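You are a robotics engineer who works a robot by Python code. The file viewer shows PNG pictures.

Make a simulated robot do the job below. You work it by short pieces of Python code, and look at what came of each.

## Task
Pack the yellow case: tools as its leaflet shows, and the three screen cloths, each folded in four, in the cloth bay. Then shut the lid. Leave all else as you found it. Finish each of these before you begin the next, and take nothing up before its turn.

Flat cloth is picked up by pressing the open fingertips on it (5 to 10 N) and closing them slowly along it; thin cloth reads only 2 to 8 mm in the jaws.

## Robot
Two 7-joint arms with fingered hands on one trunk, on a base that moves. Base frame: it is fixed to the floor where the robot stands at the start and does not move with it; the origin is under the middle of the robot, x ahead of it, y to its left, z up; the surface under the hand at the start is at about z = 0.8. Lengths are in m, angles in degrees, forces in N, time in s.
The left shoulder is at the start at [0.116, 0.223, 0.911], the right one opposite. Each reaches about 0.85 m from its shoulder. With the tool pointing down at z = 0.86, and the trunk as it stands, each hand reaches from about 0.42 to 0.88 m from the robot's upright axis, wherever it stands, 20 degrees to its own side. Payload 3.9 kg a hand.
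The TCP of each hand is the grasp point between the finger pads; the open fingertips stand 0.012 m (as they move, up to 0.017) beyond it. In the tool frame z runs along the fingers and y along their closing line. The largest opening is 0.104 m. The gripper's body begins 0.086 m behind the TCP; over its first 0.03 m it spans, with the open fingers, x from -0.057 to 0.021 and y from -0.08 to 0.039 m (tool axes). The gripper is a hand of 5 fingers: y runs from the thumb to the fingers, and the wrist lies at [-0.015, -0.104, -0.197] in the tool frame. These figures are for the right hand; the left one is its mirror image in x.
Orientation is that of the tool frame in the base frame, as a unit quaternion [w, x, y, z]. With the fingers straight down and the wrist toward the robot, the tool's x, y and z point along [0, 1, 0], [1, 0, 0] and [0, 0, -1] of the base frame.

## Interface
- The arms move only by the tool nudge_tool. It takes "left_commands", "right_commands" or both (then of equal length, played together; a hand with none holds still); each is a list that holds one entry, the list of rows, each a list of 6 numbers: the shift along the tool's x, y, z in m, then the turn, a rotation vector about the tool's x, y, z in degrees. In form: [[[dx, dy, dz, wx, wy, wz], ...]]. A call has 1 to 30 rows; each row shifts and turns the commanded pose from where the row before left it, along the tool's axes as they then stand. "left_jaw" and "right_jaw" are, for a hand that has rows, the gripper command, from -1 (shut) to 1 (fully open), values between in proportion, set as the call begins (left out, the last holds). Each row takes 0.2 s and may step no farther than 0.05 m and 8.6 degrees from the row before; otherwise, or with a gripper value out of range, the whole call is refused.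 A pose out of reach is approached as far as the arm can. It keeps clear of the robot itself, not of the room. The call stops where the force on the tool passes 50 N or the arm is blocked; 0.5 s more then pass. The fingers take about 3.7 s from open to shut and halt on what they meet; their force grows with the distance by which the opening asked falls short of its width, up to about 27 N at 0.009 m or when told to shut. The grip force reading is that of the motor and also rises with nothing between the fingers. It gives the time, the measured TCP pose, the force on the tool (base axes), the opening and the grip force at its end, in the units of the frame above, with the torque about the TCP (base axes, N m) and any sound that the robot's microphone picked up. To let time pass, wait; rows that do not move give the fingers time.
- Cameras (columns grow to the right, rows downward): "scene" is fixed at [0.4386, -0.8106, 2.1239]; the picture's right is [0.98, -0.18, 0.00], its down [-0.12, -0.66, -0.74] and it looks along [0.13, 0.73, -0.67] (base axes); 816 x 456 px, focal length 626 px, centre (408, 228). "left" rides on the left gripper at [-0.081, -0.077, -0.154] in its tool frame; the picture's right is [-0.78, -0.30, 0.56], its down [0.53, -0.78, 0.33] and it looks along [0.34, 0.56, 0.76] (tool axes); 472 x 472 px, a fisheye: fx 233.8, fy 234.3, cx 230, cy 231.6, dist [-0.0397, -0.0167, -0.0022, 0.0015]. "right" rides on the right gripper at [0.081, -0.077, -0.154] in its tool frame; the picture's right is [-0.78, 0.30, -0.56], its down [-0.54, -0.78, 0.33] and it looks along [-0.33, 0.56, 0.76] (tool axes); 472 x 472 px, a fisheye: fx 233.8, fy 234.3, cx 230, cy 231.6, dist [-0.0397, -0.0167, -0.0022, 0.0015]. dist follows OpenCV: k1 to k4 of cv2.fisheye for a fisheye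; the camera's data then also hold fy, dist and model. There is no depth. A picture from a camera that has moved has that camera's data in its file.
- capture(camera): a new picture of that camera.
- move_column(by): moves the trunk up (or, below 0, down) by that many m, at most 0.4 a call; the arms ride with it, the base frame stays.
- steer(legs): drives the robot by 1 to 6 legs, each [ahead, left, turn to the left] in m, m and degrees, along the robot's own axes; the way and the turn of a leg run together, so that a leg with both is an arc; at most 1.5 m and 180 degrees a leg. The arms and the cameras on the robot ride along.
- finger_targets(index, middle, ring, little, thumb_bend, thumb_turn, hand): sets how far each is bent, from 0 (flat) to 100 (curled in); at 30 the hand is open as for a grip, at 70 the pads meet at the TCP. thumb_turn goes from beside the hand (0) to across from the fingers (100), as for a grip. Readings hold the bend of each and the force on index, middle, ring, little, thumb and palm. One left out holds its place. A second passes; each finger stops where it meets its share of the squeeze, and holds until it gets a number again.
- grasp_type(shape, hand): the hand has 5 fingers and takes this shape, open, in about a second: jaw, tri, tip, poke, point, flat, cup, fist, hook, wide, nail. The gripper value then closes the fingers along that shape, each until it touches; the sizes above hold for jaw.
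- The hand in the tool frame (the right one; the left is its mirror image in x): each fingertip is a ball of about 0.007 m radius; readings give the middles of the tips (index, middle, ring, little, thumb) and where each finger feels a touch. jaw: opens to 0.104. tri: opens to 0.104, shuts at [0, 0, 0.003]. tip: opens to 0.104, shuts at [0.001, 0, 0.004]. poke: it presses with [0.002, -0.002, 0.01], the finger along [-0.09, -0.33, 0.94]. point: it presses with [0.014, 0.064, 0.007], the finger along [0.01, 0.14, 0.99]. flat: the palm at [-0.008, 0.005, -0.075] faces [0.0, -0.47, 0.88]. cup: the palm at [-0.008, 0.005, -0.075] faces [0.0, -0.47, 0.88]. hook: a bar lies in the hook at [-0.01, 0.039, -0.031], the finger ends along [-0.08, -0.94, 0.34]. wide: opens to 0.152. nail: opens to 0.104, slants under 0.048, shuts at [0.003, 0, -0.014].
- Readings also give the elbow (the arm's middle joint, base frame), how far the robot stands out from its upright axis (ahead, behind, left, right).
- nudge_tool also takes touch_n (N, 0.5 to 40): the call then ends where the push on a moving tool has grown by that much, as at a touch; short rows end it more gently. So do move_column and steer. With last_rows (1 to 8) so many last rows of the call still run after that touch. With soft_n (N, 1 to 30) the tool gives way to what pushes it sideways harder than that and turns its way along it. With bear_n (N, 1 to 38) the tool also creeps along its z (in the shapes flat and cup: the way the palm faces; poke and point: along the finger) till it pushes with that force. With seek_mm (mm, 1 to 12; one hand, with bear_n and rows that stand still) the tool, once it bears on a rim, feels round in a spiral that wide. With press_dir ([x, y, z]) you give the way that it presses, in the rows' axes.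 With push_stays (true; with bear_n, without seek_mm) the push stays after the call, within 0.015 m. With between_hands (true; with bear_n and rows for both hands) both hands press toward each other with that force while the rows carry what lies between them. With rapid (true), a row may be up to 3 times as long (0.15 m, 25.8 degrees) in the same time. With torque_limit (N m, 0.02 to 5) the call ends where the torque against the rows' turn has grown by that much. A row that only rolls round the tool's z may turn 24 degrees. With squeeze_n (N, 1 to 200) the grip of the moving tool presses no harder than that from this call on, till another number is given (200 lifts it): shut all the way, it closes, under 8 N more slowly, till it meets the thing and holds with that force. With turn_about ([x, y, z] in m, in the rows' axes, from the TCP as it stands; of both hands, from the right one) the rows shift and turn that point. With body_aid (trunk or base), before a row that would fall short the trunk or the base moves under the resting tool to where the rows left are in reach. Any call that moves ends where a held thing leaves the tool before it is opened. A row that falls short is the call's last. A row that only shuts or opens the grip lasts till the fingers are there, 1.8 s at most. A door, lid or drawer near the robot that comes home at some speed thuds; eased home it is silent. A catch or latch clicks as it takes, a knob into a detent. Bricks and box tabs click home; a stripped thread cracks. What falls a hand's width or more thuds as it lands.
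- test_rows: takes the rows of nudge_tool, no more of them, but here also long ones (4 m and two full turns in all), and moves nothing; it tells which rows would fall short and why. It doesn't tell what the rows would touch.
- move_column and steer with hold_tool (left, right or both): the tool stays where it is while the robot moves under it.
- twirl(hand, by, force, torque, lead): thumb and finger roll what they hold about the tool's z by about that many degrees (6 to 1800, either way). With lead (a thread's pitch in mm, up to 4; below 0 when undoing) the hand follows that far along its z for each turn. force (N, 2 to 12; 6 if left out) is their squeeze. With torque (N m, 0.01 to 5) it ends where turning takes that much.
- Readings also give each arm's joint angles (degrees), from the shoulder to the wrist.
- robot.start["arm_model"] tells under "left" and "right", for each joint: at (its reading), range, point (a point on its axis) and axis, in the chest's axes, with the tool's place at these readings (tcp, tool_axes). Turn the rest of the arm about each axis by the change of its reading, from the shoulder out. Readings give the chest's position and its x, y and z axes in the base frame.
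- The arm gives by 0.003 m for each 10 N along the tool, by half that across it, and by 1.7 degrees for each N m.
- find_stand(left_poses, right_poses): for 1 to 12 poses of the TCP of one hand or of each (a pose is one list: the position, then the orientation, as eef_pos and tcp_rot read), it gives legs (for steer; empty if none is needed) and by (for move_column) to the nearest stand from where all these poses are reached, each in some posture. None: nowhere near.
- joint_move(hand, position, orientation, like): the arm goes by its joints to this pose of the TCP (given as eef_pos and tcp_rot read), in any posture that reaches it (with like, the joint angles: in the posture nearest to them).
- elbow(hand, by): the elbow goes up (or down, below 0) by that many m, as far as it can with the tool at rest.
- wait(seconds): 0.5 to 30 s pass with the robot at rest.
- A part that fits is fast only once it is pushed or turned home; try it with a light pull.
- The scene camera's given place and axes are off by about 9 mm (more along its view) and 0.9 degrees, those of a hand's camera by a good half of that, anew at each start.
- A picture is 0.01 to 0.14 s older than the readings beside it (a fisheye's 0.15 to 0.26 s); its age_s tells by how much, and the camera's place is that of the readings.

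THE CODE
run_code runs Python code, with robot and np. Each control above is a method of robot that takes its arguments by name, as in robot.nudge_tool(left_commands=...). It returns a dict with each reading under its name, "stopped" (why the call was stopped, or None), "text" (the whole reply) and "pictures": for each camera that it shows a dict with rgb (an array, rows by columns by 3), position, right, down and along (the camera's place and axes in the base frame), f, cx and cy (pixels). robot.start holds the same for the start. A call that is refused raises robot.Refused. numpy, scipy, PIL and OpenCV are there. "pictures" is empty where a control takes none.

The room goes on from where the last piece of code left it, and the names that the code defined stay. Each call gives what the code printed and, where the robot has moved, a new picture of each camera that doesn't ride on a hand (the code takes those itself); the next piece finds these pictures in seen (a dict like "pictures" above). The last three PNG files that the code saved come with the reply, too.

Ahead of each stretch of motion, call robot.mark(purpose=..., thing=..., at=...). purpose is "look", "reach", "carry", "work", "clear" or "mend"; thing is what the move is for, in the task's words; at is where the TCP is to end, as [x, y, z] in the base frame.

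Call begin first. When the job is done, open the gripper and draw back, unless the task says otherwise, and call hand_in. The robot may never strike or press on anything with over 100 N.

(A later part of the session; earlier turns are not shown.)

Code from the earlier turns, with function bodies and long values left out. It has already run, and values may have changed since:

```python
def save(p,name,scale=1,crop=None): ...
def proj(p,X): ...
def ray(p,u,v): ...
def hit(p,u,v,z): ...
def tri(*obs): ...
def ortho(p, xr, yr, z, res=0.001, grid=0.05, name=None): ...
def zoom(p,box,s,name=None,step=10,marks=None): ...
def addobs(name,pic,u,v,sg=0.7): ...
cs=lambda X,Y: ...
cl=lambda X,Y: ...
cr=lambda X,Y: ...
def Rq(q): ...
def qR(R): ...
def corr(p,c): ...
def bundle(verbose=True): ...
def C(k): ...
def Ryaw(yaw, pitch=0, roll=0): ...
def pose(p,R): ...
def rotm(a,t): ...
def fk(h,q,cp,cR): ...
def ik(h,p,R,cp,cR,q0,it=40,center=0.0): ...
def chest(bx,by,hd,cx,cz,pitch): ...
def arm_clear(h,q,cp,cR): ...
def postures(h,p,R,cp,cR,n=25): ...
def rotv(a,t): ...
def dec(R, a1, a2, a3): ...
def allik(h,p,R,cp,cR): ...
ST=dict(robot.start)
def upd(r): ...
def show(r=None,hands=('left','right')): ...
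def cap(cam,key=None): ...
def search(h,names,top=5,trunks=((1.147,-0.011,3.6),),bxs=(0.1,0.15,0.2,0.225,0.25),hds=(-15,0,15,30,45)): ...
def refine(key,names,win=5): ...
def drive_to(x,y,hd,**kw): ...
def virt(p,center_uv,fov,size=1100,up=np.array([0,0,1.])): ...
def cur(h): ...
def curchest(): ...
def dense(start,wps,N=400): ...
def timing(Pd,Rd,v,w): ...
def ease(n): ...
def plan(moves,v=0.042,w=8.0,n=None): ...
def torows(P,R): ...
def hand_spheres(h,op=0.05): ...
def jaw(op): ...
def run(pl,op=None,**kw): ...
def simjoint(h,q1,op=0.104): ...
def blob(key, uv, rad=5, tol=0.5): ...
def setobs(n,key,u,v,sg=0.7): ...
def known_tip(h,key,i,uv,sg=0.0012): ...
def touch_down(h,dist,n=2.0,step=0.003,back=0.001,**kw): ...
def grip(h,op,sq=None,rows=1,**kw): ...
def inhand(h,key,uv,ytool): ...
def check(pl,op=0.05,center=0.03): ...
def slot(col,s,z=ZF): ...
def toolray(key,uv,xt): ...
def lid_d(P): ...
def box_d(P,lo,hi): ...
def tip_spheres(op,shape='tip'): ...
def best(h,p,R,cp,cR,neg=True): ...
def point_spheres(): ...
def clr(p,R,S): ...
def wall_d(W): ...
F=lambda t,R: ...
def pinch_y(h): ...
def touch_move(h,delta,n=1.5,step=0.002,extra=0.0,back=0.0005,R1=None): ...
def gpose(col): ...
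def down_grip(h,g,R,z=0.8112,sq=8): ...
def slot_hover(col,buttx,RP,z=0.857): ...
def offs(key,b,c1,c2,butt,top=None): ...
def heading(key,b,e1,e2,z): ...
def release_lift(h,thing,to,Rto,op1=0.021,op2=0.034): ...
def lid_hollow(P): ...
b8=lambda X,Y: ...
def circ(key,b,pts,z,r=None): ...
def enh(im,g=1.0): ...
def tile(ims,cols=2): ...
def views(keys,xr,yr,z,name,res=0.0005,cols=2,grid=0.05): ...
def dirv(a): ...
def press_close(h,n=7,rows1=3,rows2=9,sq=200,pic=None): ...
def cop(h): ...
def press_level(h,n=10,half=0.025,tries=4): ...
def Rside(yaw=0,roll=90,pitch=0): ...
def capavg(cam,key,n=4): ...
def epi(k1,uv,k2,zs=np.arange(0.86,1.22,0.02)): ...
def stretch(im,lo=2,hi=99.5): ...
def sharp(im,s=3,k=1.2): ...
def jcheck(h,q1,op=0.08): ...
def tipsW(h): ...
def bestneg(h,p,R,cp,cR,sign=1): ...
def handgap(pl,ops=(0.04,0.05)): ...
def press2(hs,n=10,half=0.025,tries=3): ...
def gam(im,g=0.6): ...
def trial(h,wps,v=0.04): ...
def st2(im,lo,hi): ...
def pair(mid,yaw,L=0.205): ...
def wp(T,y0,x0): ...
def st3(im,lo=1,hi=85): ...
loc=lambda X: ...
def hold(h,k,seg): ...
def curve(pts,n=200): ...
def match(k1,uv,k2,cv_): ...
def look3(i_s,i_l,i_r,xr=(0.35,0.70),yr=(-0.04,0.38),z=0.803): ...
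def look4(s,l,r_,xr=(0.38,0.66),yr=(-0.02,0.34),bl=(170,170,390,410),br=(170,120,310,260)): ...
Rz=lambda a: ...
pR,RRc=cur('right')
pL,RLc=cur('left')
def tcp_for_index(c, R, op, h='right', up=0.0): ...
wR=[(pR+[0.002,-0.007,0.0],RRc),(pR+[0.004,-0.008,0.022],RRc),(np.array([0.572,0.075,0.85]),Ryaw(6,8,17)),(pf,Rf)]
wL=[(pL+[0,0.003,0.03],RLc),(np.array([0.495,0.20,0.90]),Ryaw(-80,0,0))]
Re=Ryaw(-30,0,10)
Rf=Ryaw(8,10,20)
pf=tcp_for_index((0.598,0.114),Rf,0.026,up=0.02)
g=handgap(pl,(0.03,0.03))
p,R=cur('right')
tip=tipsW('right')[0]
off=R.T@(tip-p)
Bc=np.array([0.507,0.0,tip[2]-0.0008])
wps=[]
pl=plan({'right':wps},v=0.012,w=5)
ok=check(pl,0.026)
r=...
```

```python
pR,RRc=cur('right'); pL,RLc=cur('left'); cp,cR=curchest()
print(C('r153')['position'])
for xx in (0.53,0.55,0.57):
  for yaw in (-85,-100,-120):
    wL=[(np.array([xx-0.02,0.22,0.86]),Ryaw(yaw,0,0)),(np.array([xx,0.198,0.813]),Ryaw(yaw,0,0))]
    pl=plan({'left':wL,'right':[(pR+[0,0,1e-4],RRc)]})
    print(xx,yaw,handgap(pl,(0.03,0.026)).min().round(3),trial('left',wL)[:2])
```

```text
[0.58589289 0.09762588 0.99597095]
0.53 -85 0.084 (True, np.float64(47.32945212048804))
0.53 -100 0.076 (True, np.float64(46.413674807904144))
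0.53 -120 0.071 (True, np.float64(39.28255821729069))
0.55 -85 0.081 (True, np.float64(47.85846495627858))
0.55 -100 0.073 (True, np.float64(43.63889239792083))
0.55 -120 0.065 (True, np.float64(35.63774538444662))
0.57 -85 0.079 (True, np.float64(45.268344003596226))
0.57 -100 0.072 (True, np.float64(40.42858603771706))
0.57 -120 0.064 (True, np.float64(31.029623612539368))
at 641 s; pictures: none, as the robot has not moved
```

```python
robot.mark(purpose="mend",thing="purple screen cloth",at=[0.565,0.19,0.813])
Rl=Ryaw(-85,0,0)
pl=plan({'left':[(np.array([0.55,0.205,0.865]),Rl),(np.array([0.565,0.19,0.826]),Rl)]},v=0.035,w=8)
r=run(pl)
r=touch_move('left',[0,0,-0.016],n=2.0,step=0.003,back=0)
r=upd(robot.nudge_tool(left_commands=[[[0]*6]*3],bear_n=7,push_stays=True)); show(r,('left','right')); print(cop('left'), tipsW('right')[0])
```

```text
t 645.9 stopped None base [0.035, 0.1757, 1.2] chest [0.0236, 0.1724, 1.1479]
left [0.5656, 0.189, 0.8129] yaw -84.8 z [ 0.01 -0.   -1.  ] F [0.1, 0.4, 5.7] open 0.0325 gf 4.1 ff [0.0, 0.0, 0.0, 0.0, 0.0, 0.1] 
   q [84.9, 21.1, -101.2, 70.3, 116.1, -45.9, -50.9] elb [0.364, 0.502, 1.096]
right [0.6212, 0.0576, 0.8164] yaw -19.6 z [-0.02  0.38 -0.92] F [-0.1, 0.1, 3.1] open 0.025 gf 0.0 ff [0.0, 0.0, 0.1, 0.0, 0.1, 0.0] 
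   q [67.3, 36.1, -75.6, 89.1, 45.1, -63.3, 86.0] elb [0.32, -0.222, 1.029]
(np.float64(0.012869459953417211), np.float64(-0.022611436387473226), np.float64(5.7007247717339045)) [0.64076679 0.05169173 0.80912106]
at 646 s; pictures: scene
```

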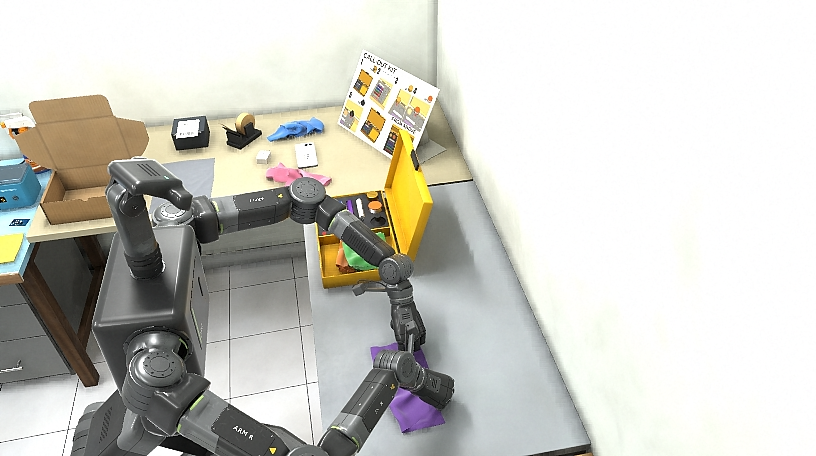

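```python
robot.mark(purpose="mend",thing="purple screen cloth",at=[0.645,0.0,0.815])
p,R=cur('right'); tip=tipsW('right')[0]; off=R.T@(tip-p)
wps=[]
for a,t in ((-5,(0.654,0.023)),(-10,(0.662,-0.008))):
    Ra=Rz(a)@R; wps.append((np.array([*t,tip[2]-0.0004])-Ra@off,Ra))
pl=plan({'right':wps},v=0.011,w=5); ok=check(pl,0.026); print(wps[-1][0])
if ok:
    dn=R.T@np.array([0,0,-1.])
    r=run(pl,bear_n=3.5,press_dir=[float(x) for x in dn]); show(r,('left','right')); print(tipsW('right')[[0,4]])
    look4('s83','l100','r154',bl=(130,130,400,400),br=(40,150,310,420),yr=(-0.08,0.28),xr=(0.43,0.71))
```

```text
right rows 7 ok True jmargin 50 arm-lid 0.414 hand-lid 0.351 (row 0) zmin 0.797 wall 0.261 elbz 1.02 q [65.0, 39.0, -72.0, 86.0, 43.0, -65.0, 89.0] elb [ 0.31 -0.24  1.02]
test: every row is in reach
[0.64375643 0.00121625 0.816     ]
t 647.9 stopped None base [0.035, 0.1757, 1.2] chest [0.0233, 0.172, 1.1479]
left [0.5661, 0.1879, 0.8128] yaw -84.7 z [ 0.01 -0.   -1.  ] F [0.7, -1.6, 7.1] open 0.019 gf 0.7 ff [0.0, 0.0, 0.0, 0.0, 0.0, 0.0] 
   q [84.8, 20.9, -101.1, 70.0, 116.1, -45.9, -50.9] elb [0.364, 0.501, 1.095]
right [0.6435, 0.0011, 0.8154] yaw -29.5 z [ 0.05  0.38 -0.92] F [-0.9, 0.8, 4.8] open 0.0255 gf 0.0 ff [0.0, 0.0, 0.0, 0.1, 0.0, 0.0] 
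   q [66.3, 39.1, -73.1, 86.0, 43.7, -64.2, 89.9] elb [0.31, -0.236, 1.029]
[[ 0.65942062 -0.00690799  0.8094851 ]
 [ 0.62554688  0.0119669   0.81588576]]
at 648 s; pictures: scene, b.png, a.png
```

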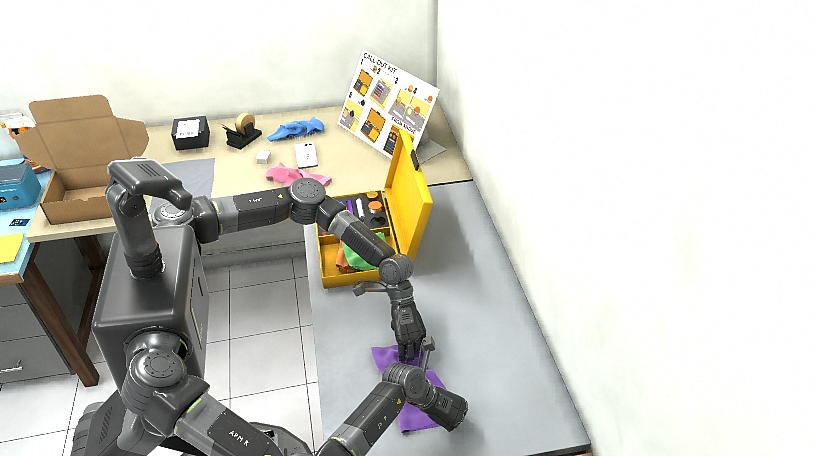

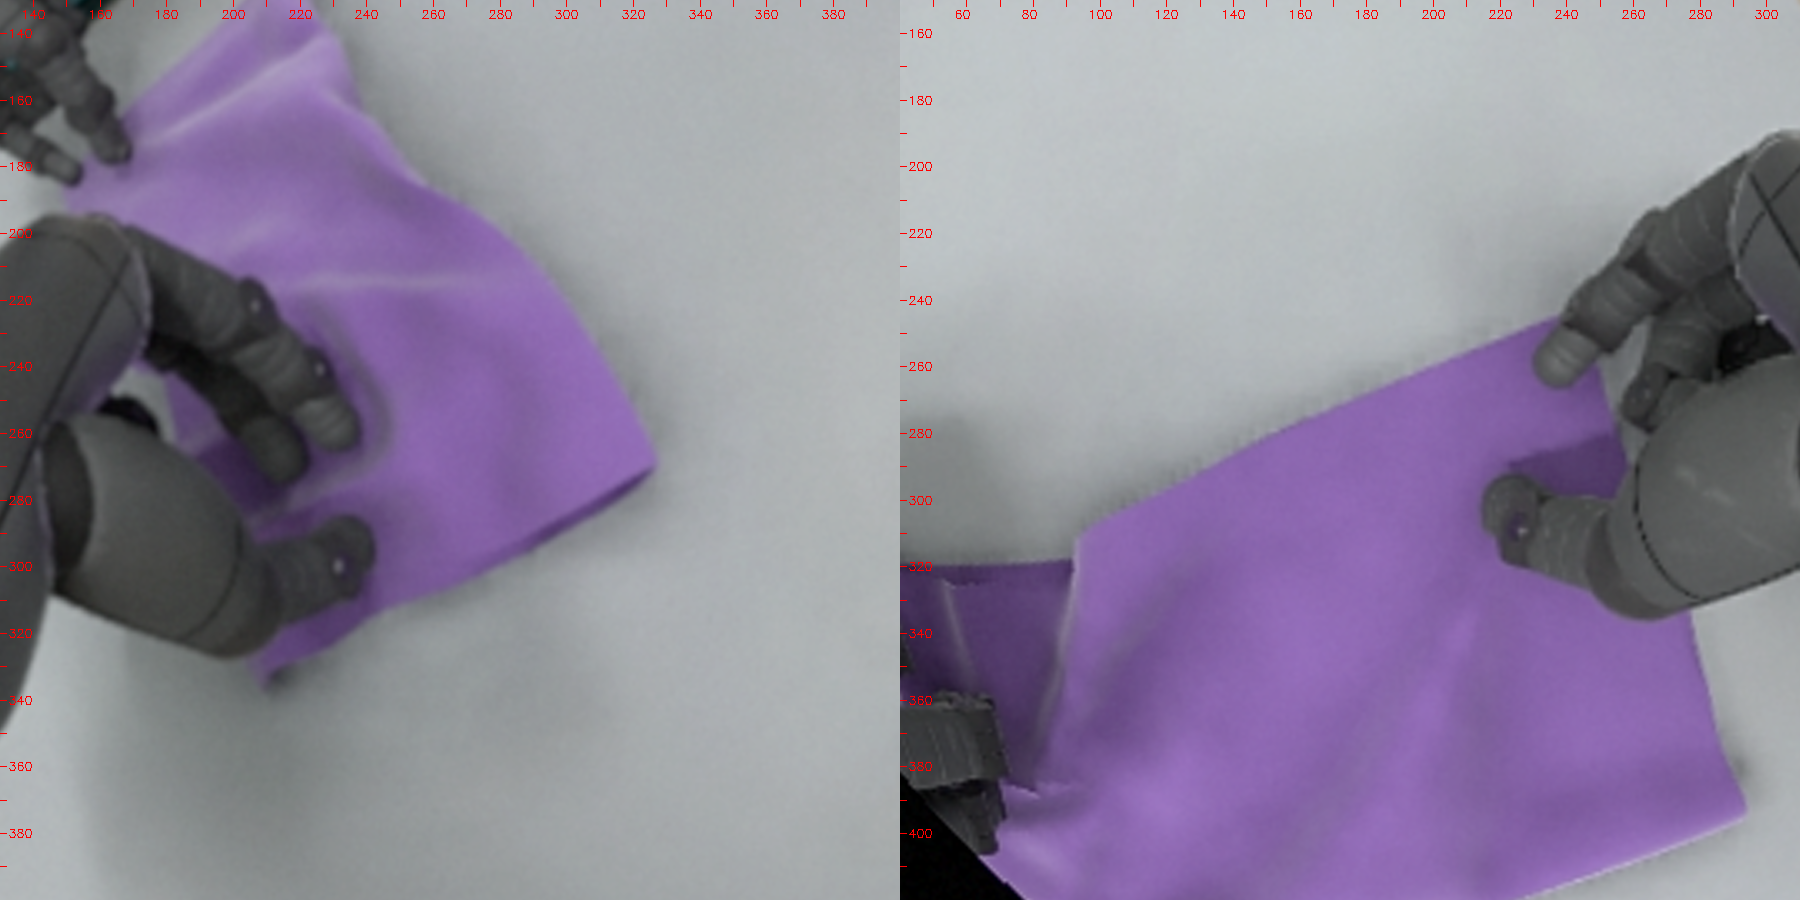

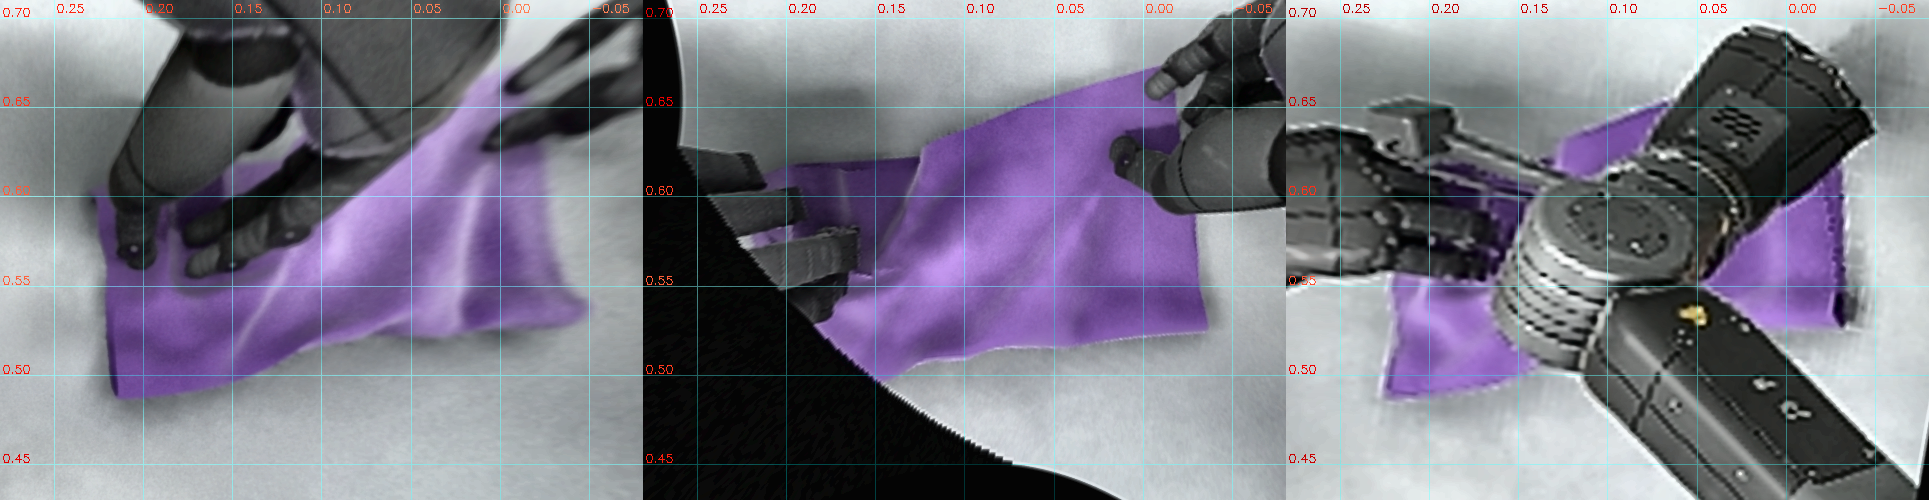

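```python
robot.mark(purpose="mend",thing="purple screen cloth",at=[0.645,0.009,0.812])
p,R=cur('right'); tip=tipsW('right')[0]; off=R.T@(tip-p); print(off, np.array(ST['right_fingertips'])[[0,4]])
wps=[]
for Ra,dy in ((Ryaw(-40,5,16),0.001),(Ryaw(-48,0.5,12),0.0025)):
    wps.append((np.array([tip[0]+0.001,tip[1],tip[2]])-Ra@(off+[0,dy,0]),Ra))
pl=plan({'right':wps,'left':[(cur('left')[0]+[0,0,1e-4],cur('left')[1])]},v=0.011,w=5); print(handgap(pl,(0.02,0.03)).min())
pl={'right':pl['right']}; ok=check(pl,0.03); print(wps[-1][0])
if ok:
    dn=wps[-1][1].T@np.array([0,0,-1.])
    r=run(pl,op=0.031,bear_n=3.5,press_dir=[float(x) for x in dn])
    r=upd(robot.nudge_tool(right_commands=[[[0]*6]*3],bear_n=9,press_dir=[float(x) for x in dn]))
    show(r,('left','right')); print(cop('right'),tipsW('right')[[0,4]])
    look4('s84','l101','r155',bl=(130,130,400,400),br=(40,150,310,420),yr=(-0.08,0.28),xr=(0.43,0.71))
```

```text
[-0.0003  0.0185  0.0032] [[-0.0003  0.0185  0.0032]
 [-0.0004 -0.0208  0.0028]]
0.07309434365821432
right rows 6 ok True jmargin 28 arm-lid 0.385 hand-lid 0.334 (row 6) zmin 0.796 wall 0.261 elbz 1.02 q [67.0, 28.0, -75.0, 83.0, 29.0, -87.0, 107.0] elb [ 0.34 -0.18  1.02]
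test: every row is in reach
[0.64608345 0.0084024  0.81285668]
t 650.8 stopped None base [0.035, 0.1757, 1.2] chest [0.0229, 0.1723, 1.1479]
left [0.5657, 0.1884, 0.8127] yaw -84.7 z [ 0.01 -0.   -1.  ] F [1.5, -1.2, 7.6] open 0.019 gf 0.0 ff [0.0, 0.1, 0.0, 0.0, 0.0, 0.0] 
   q [84.8, 21.0, -101.1, 70.2, 115.9, -45.8, -50.8] elb [0.364, 0.502, 1.095]
right [0.6469, 0.0084, 0.8128] yaw -47.9 z [ 0.15  0.14 -0.98] F [0.0, -1.3, 9.6] open 0.0307 gf 0.0 ff [0.0, 0.0, 0.0, 0.1, 0.1, 0.0] 
   q [68.3, 28.3, -76.7, 82.5, 29.8, -85.7, 107.3] elb [0.341, -0.182, 1.023]
(np.float64(-0.009758026887321988), np.float64(0.0027302901223512518), np.float64(9.580676662083265)) [[ 0.66146166 -0.00738004  0.80821213]
 [ 0.63177113  0.02574923  0.8104802 ]]
at 651 s; pictures: scene, b.png, a.png
```

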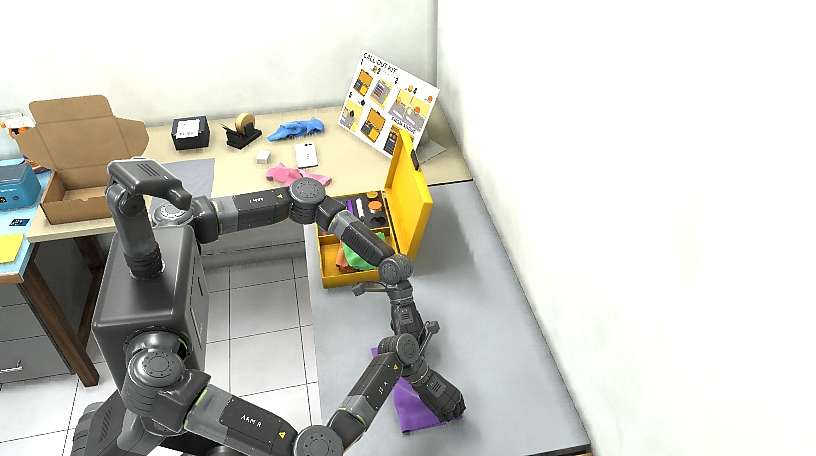

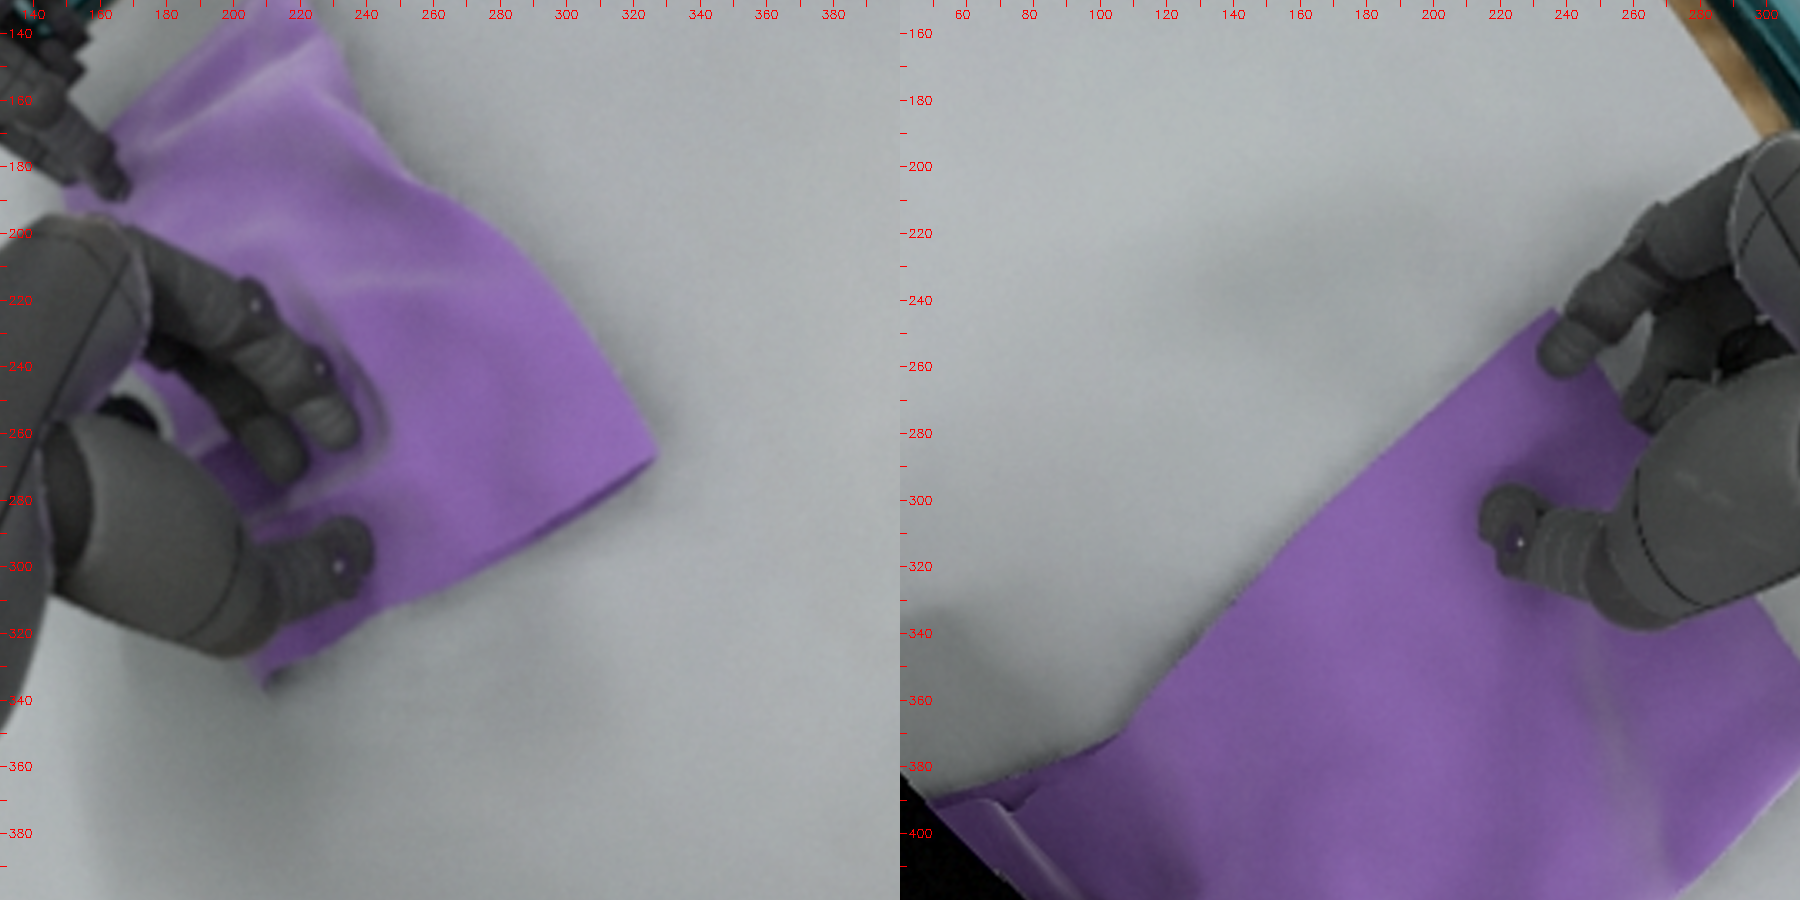

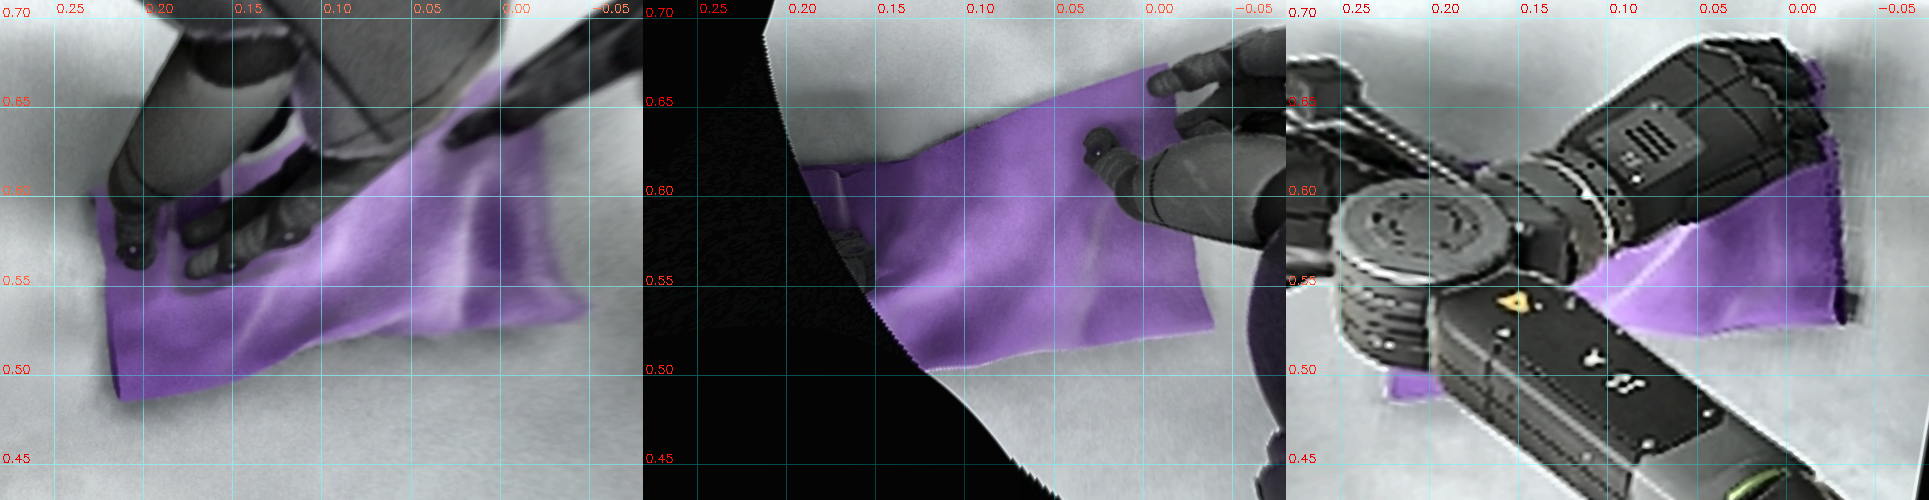

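```python
robot.mark(purpose="mend",thing="purple screen cloth",at=[0.62,0.01,0.845])
rows=[[0,-0.0016,0,0,0,0]]*5+[[0]*6]*3
r=upd(robot.nudge_tool(right_commands=[rows],right_jaw=-1,bear_n=9,press_dir=[float(x) for x in dn])); show(r,('right',)); print(tipsW('right')[[0,4]])
p,R=cur('right')
pl=plan({'right':[(p+[-0.003,0.002,0.015],R),(p+[-0.018,0.005,0.04],R)]},v=0.012,w=5)
r=run(pl); show(r,('left','right')); print(tipsW('right')[[0,4]])
look4('s85','l102','r156',bl=(100,100,370,370),br=(60,180,330,450),yr=(-0.08,0.28),xr=(0.43,0.71))
```

```text
t 652.9 stopped None base [0.035, 0.1757, 1.2] chest [0.023, 0.173, 1.1479]
right [0.6418, 0.0169, 0.8132] yaw -47.8 z [ 0.15  0.15 -0.98] F [0.1, 2.4, 9.7] open 0.0 gf 27.4 ff [0.0, 0.0, 0.1, 0.0, 0.0, 0.1] 
   q [68.0, 27.8, -76.6, 83.5, 29.7, -86.7, 108.1] elb [0.341, -0.18, 1.022]
[[0.6450945  0.01870569 0.81089658]
 [0.63674784 0.02061451 0.80953283]]
t 655.4 stopped None base [0.035, 0.1757, 1.2] chest [0.0241, 0.1723, 1.1478]
left [0.5656, 0.1883, 0.8127] yaw -84.8 z [ 0.01 -0.   -1.  ] F [0.5, -1.0, 6.8] open 0.0187 gf 0.2 ff [0.0, 0.0, 0.0, 0.1, 0.0, 0.0] 
   q [84.9, 21.1, -101.1, 70.5, 115.8, -45.8, -50.5] elb [0.364, 0.502, 1.096]
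right [0.6232, 0.0203, 0.8469] yaw -47.8 z [ 0.15  0.15 -0.98] F [0.0, -0.3, 0.3] open 0.0 gf 3.1 ff [0.1, 0.0, 0.1, 0.0, 0.1, 0.0] 
   q [69.4, 29.8, -74.6, 90.9, 31.2, -93.2, 108.7] elb [0.34, -0.19, 1.031]
[[0.62679275 0.0246522  0.84563885]
 [0.6175586  0.01768226 0.84310895]]
at 656 s; pictures: scene, b.png, a.png
```

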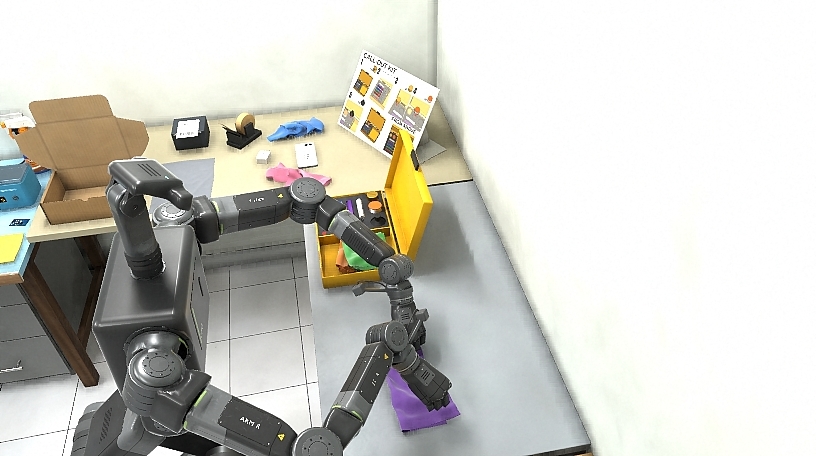

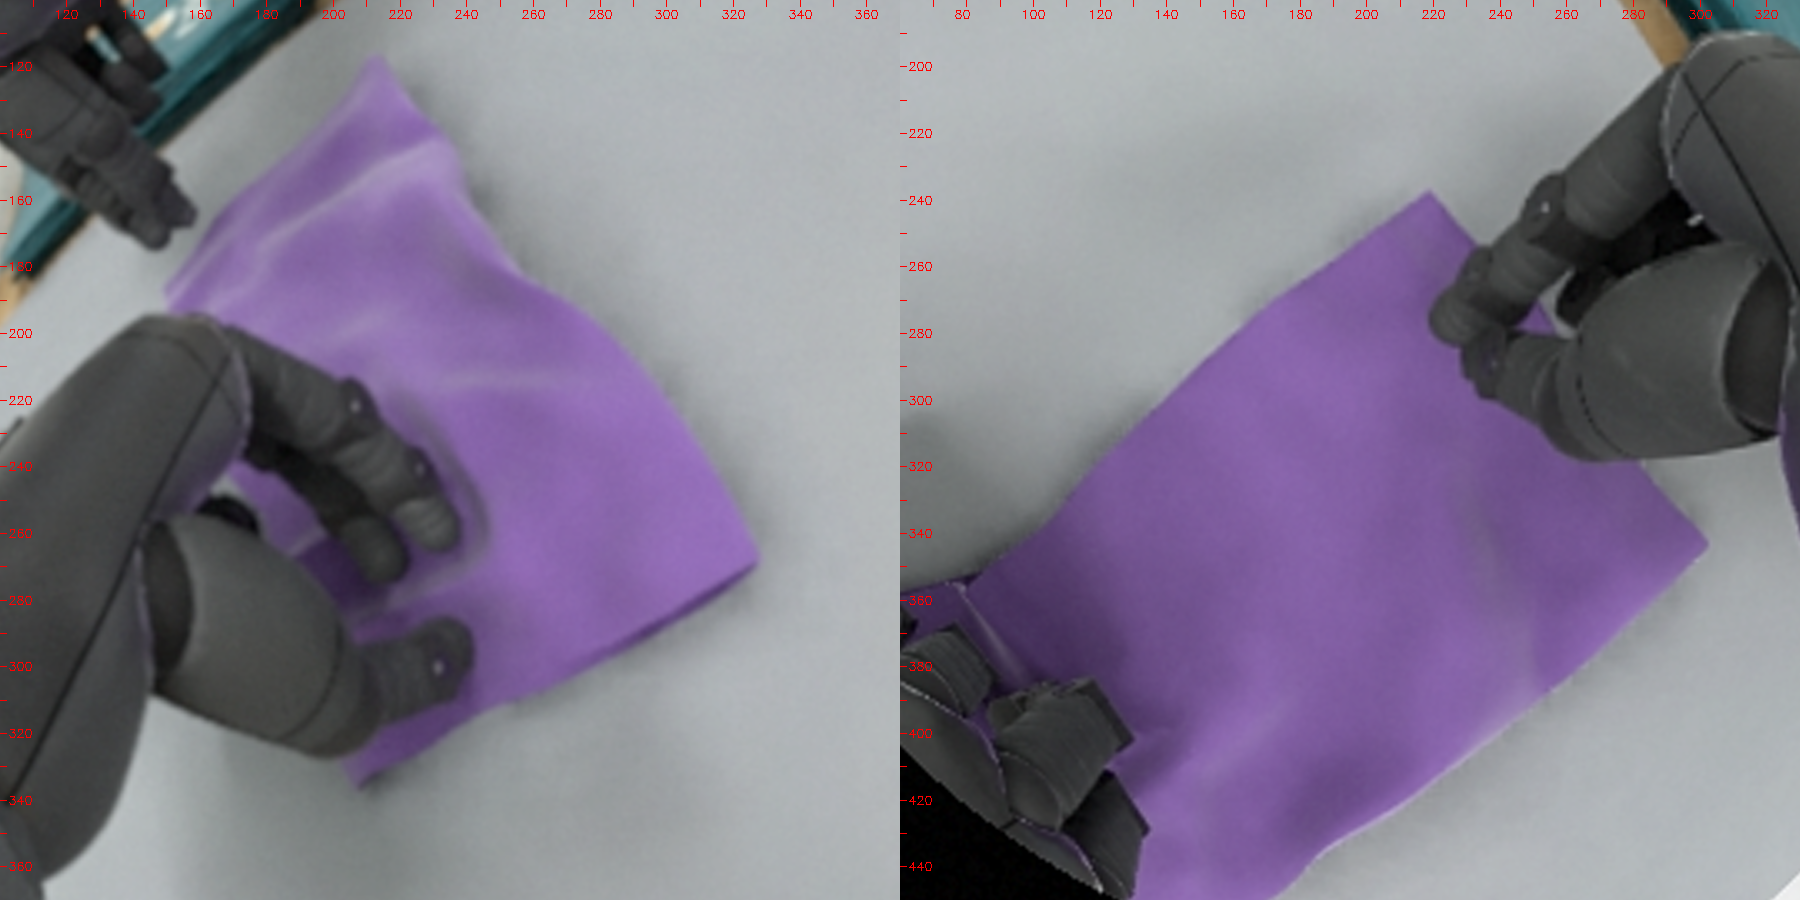

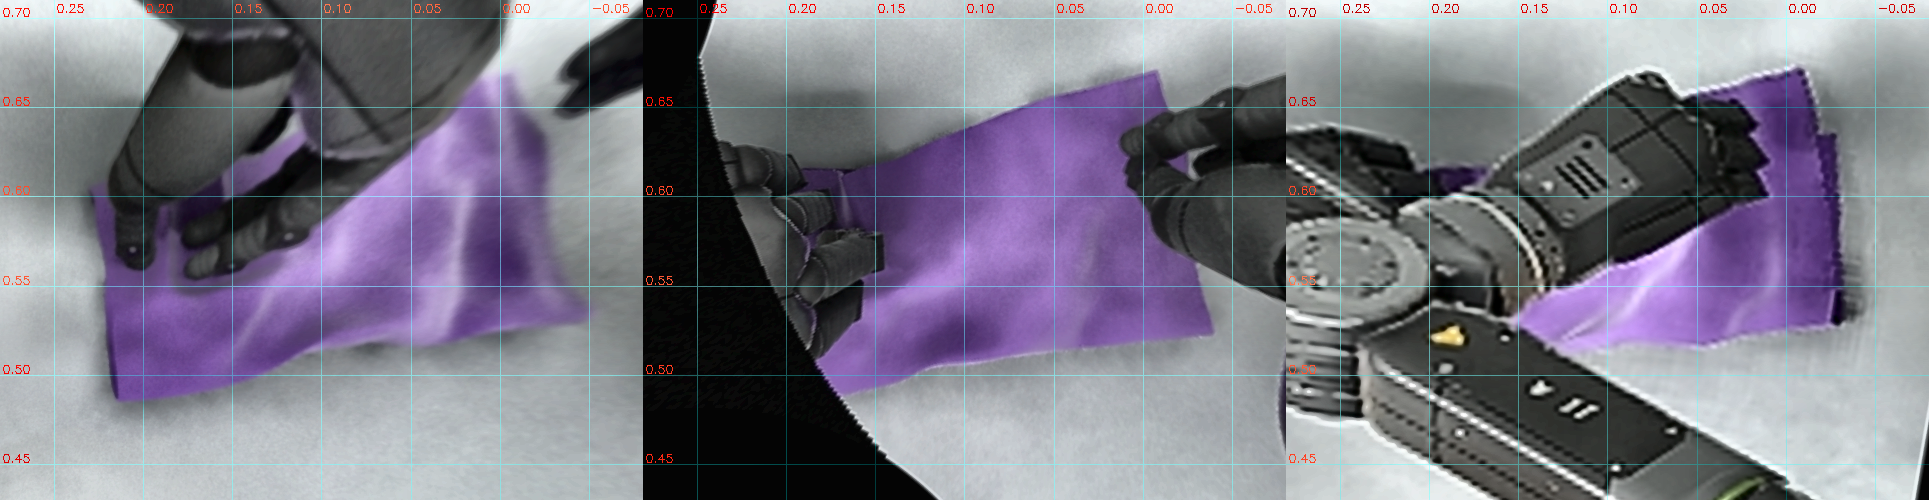

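```python
robot.mark(purpose="reach",thing="purple screen cloth",at=[0.569,0.10,0.835])
pL,RLc=cur('left'); pR,RRc=cur('right')
pl=plan({'left':[(pL+[0,0.003,0.03],RLc)],'right':[(np.array([0.635,-0.03,0.88]),Ryaw(-25,0,18))]},v=0.03,w=7)
print(handgap(pl,(0.03,0.03)).round(3))
r=run(pl,op={'right':0.04})
Rl=Ryaw(-81,0,0)
pl=plan({'left':[(np.array([0.568,0.135,0.852]),Rl),(np.array([0.569,0.102,0.84]),Rl)],'right':[(np.array([0.63,-0.10,0.91]),Ryaw(20,0,28))]},v=0.03,w=7)
ok=check(pl,0.06); g=handgap(pl,(0.06,0.04)); print(g.round(3))
if ok and g.min()>0.02:
    r=run(pl,op={'left':0.06}); show(r,('left','right')); print(tipsW('left')[[0,1,4]])
    look4('s86','l103','r157',bl=(130,130,430,430),br=(30,130,300,400),yr=(-0.08,0.28),xr=(0.43,0.71))
```

```text
[0.083 0.091 0.108 0.124 0.14  0.147]
left rows 9 ok True jmargin 34 arm-lid 0.136 hand-lid 0.143 (row 0) zmin 0.822 wall 0.317 elbz 1.08 q [83.0, 11.0, -92.0, 66.0, 102.0, -50.0, -35.0] elb [0.38 0.44 1.08]
right rows 9 ok True jmargin 42 arm-lid 0.474 hand-lid 0.401 (row 0) zmin 0.860 wall 0.245 elbz 1.05 q [69.0, 53.0, -60.0, 71.0, 103.0, -59.0, -3.0] elb [ 0.27 -0.3   1.06]
test: every row is in reach
[0.138 0.139 0.141 0.142 0.143 0.143 0.141 0.137 0.135 0.134]
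t 660.6 stopped None base [0.035, 0.1757, 1.2] chest [0.0249, 0.1709, 1.1471]
left [0.5694, 0.1035, 0.8406] yaw -80.9 z [ 0. -0. -1.] F [0.3, -0.2, -0.2] open 0.0577 gf 0.1 ff [0.1, 0.0, 0.1, 0.0, 0.0, 0.0] 
   q [88.3, 10.1, -101.9, 65.9, 112.7, -43.9, -37.4] elb [0.381, 0.441, 1.111]
right [0.6305, -0.0997, 0.9103] yaw 20.0 z [-0.16  0.44 -0.88] F [-0.1, -0.1, 0.6] open 0.04 gf 0.0 ff [0.1, 0.1, 0.1, 0.0, 0.0, 0.1] 
   q [68.7, 52.5, -60.3, 71.1, 102.7, -58.6, -2.8] elb [0.269, -0.295, 1.065]
[[0.56739088 0.06529356 0.83735167]
 [0.584167   0.06868102 0.83814347]
 [0.56357829 0.14063349 0.83725008]]
at 661 s; pictures: scene, b.png, a.png
```

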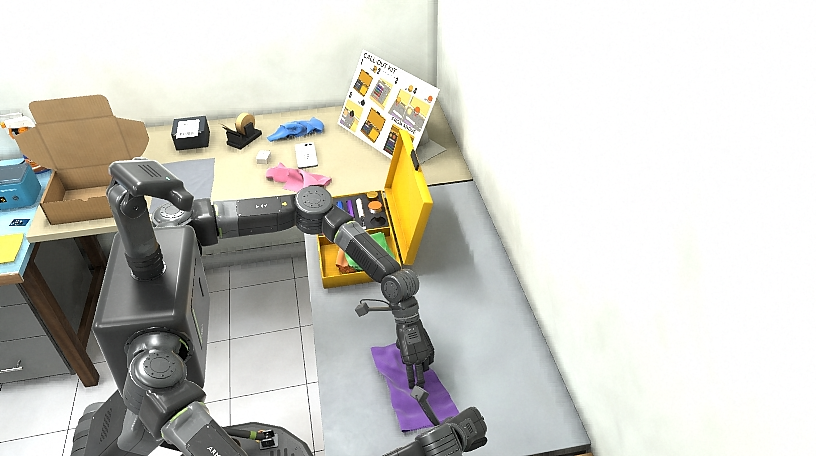

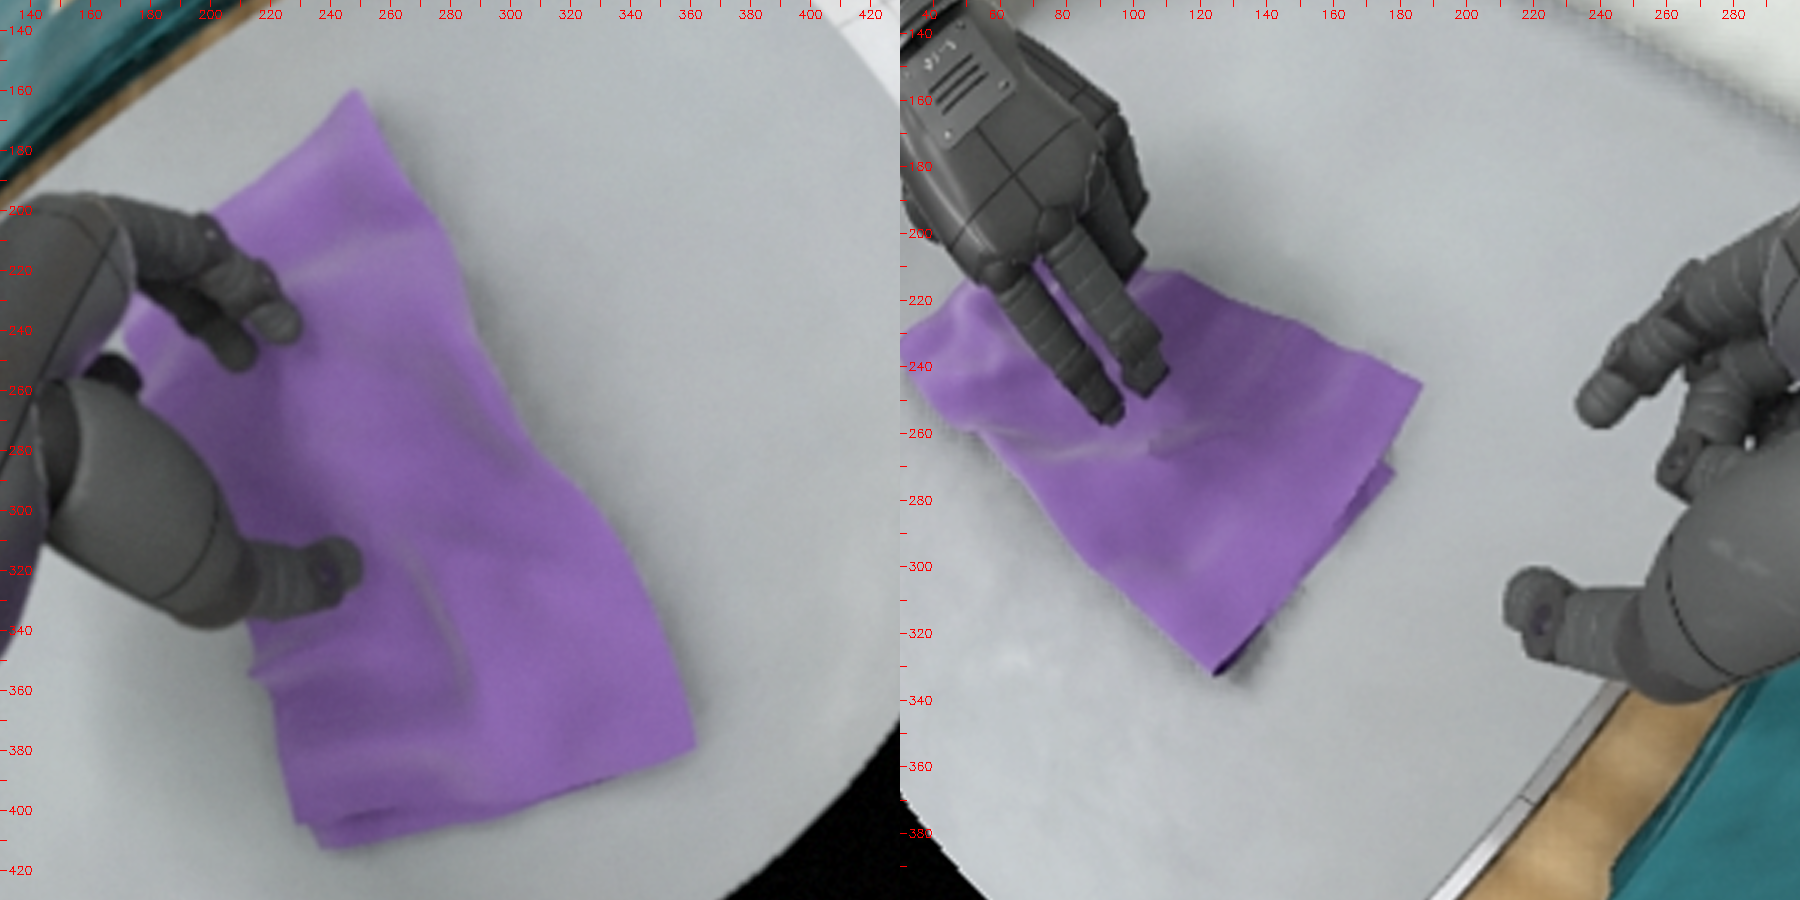

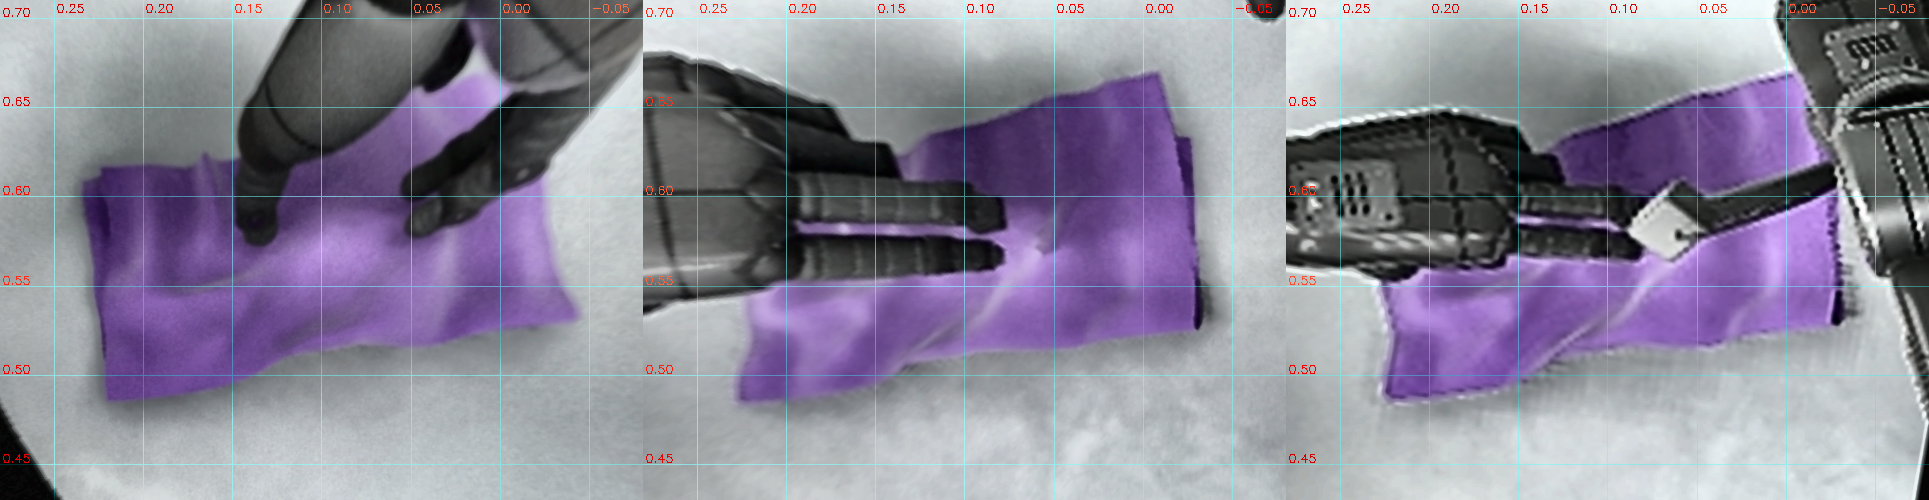

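```python
robot.mark(purpose="reach",thing="purple screen cloth",at=[0.57,0.102,0.812])
r=touch_move('left',[0.0006,-0.0015,-0.024],n=2.0,step=0.003,extra=0.009,back=0,R1=Ryaw(-84,0,0)); show(r,('left',))
r=upd(robot.nudge_tool(left_commands=[[[0]*6]*3],bear_n=10)); show(r,('left',)); print(cop('left'), tipsW('left')[[0,1,4]])
```

```text
t 663.6 stopped stopped in row 12 (left hand): the force on the tool changed by as much as was asked; the commanded pose now lies on the row's line, as far along as the tool got base [0.035, 0.1757, 1.2] chest [0.0248, 0.1708, 1.1471]
left [0.5697, 0.1012, 0.8133] yaw -83.9 z [-0.01 -0.   -1.  ] F [0.5, -0.5, 2.0] open 0.059 gf 0.0 ff [0.0, 0.0, 0.0, 0.1, 0.0, 0.0] 
   q [84.0, 8.0, -99.9, 60.7, 113.2, -45.9, -44.4] elb [0.379, 0.429, 1.088]
t 664.4 stopped None base [0.035, 0.1757, 1.2] chest [0.0238, 0.171, 1.1472]
left [0.5701, 0.1011, 0.8124] yaw -83.9 z [-0. -0. -1.] F [-0.6, 0.4, 9.1] open 0.0593 gf 0.1 ff [0.0, 0.0, 0.1, 0.1, 0.1, 0.0] 
   q [83.7, 8.0, -99.6, 60.4, 113.1, -45.8, -44.8] elb [0.379, 0.429, 1.086]
(np.float64(0.012523061245712093), np.float64(-0.0005753065404183795), np.float64(9.099267798940469)) [[0.5651395  0.063449   0.808577  ]
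 [0.58144126 0.06528859 0.80970765]
 [0.56620868 0.13848576 0.80905747]]
at 664 s; pictures: scene
```

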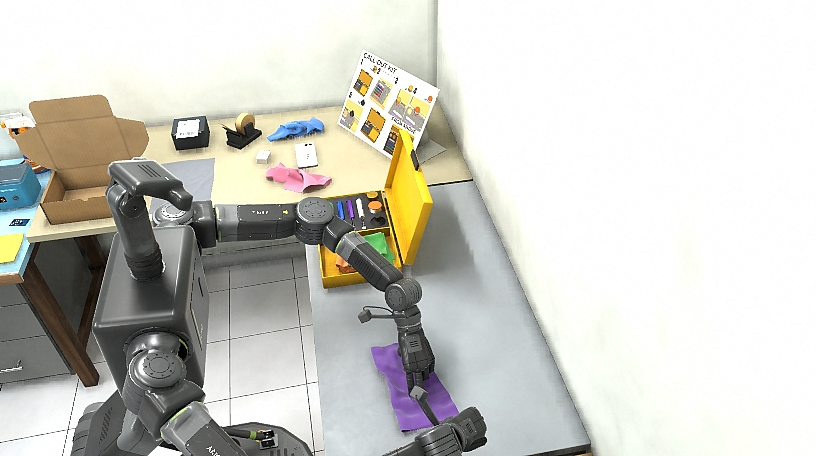

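```python
robot.mark(purpose="work",thing="purple screen cloth",at=[0.57,0.101,0.813])
r=upd(robot.nudge_tool(left_commands=[[[0]*6]*13],left_jaw=jaw(0.002),bear_n=10)); show(r,('left',)); print(cop('left'), tipsW('left')[[0,1,4]]); print(r['text'][:1500])
look4('s87','l104','r158',bl=(130,130,430,430),br=(30,130,300,400),yr=(-0.08,0.28),xr=(0.43,0.71))
```

```text
t 670.1 stopped None base [0.035, 0.1757, 1.2] chest [0.0237, 0.171, 1.1471]
left [0.5704, 0.101, 0.8129] yaw -83.8 z [-0.  0. -1.] F [-0.6, 0.7, 11.2] open 0.0 gf 27.4 ff [0.1, 0.0, 0.1, 0.0, 0.0, 0.0] 
   q [83.7, 7.8, -99.5, 60.1, 112.7, -46.2, -44.5] elb [0.379, 0.428, 1.086]
(np.float64(-0.005935854146706906), np.float64(-0.003205288150240888), np.float64(11.196181720453742)) [[0.56010455 0.09747829 0.80903591]
 [0.57968884 0.09869564 0.80935778]
 [0.5691916  0.11294707 0.80942619]]
time: 670.1
left_eef_pos: [0.5704, 0.101, 0.8129]
left_tcp_rot: [-0.001, 0.999, 0.054, -0.002]
left_force: [-0.6, 0.7, 11.2]
left_mean force: [-0.29, 0.22, 9.91]
left_torque: [0.07, 0.05, -0.03]
left_opening: 0.0
left_grip_force: 27.4
left_shape: tri
left_bend: [70.0, 71.0, 100.0, 100.0, 69.0, 100.0]
left_finger forces: [0.1, 0.0, 0.1, 0.0, 0.0, 0.0]
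left_fingertips: [[-0.0106, 0.0024, 0.0039], [0.009, 0.0033, 0.0035], [0.0252, -0.0039, -0.0665], [0.037, -0.004, -0.071], [0.0001, -0.012, 0.0035]]
left_joint angles: [83.7, 7.8, -99.5, 60.1, 112.7, -46.2, -44.5]
left_elbow: [0.379, 0.428, 1.086]
right_eef_pos: [0.6301, -0.0996, 0.9106]
right_tcp_rot: [-0.199, 0.557, 0.794, 0.141]
right_force: [-0.1, -0.3, 0.6]
right_mean force: [-0.14, -0.13, 0.58]
right_torque: [-0.01, 0.01, 0.0]
right_opening: 0.04
right_grip_force: 0.1
right_shape: tip
right_bend: [54.0, 93.0, 95.0, 96.0, 55.0, 100.0]
right_finger forces: [0.1, 0.0, 0.1, 0.1, 0.1, 0.0]
right_fingertips: [[0.0002, 0.0276, 0.0037], [-0.0085, -0.0037, -0.0475], [-0.0257, -0.0074, -0.0561], [-0.0373, -0.0086, -0.0616], [0.0004, -0.0279, 0.0037]]
right_joint angles: [68.7, 52.3, -60.3, 70.8, 102.7, -58.6, -2.9]
right_elbow: [0.27, -0.294, 1.064]
left joints allow a turn about the tool's z of: [30.0, -20.0]
trunk travel left (down, up): [-0.262, 0.129]
robot x, y, heading: [0.035, 0.1757, 1.2]
stands out: [0.65, 0.39, 0.32, 0.55]
chest position: [0.0237, 0.171, 1.1471]
chest axes: [[0.9978, 0.0202, -0.0626], [-0.0202, 0.9998, 0.00
at 671 s; pictures: scene, b.png, a.png
```

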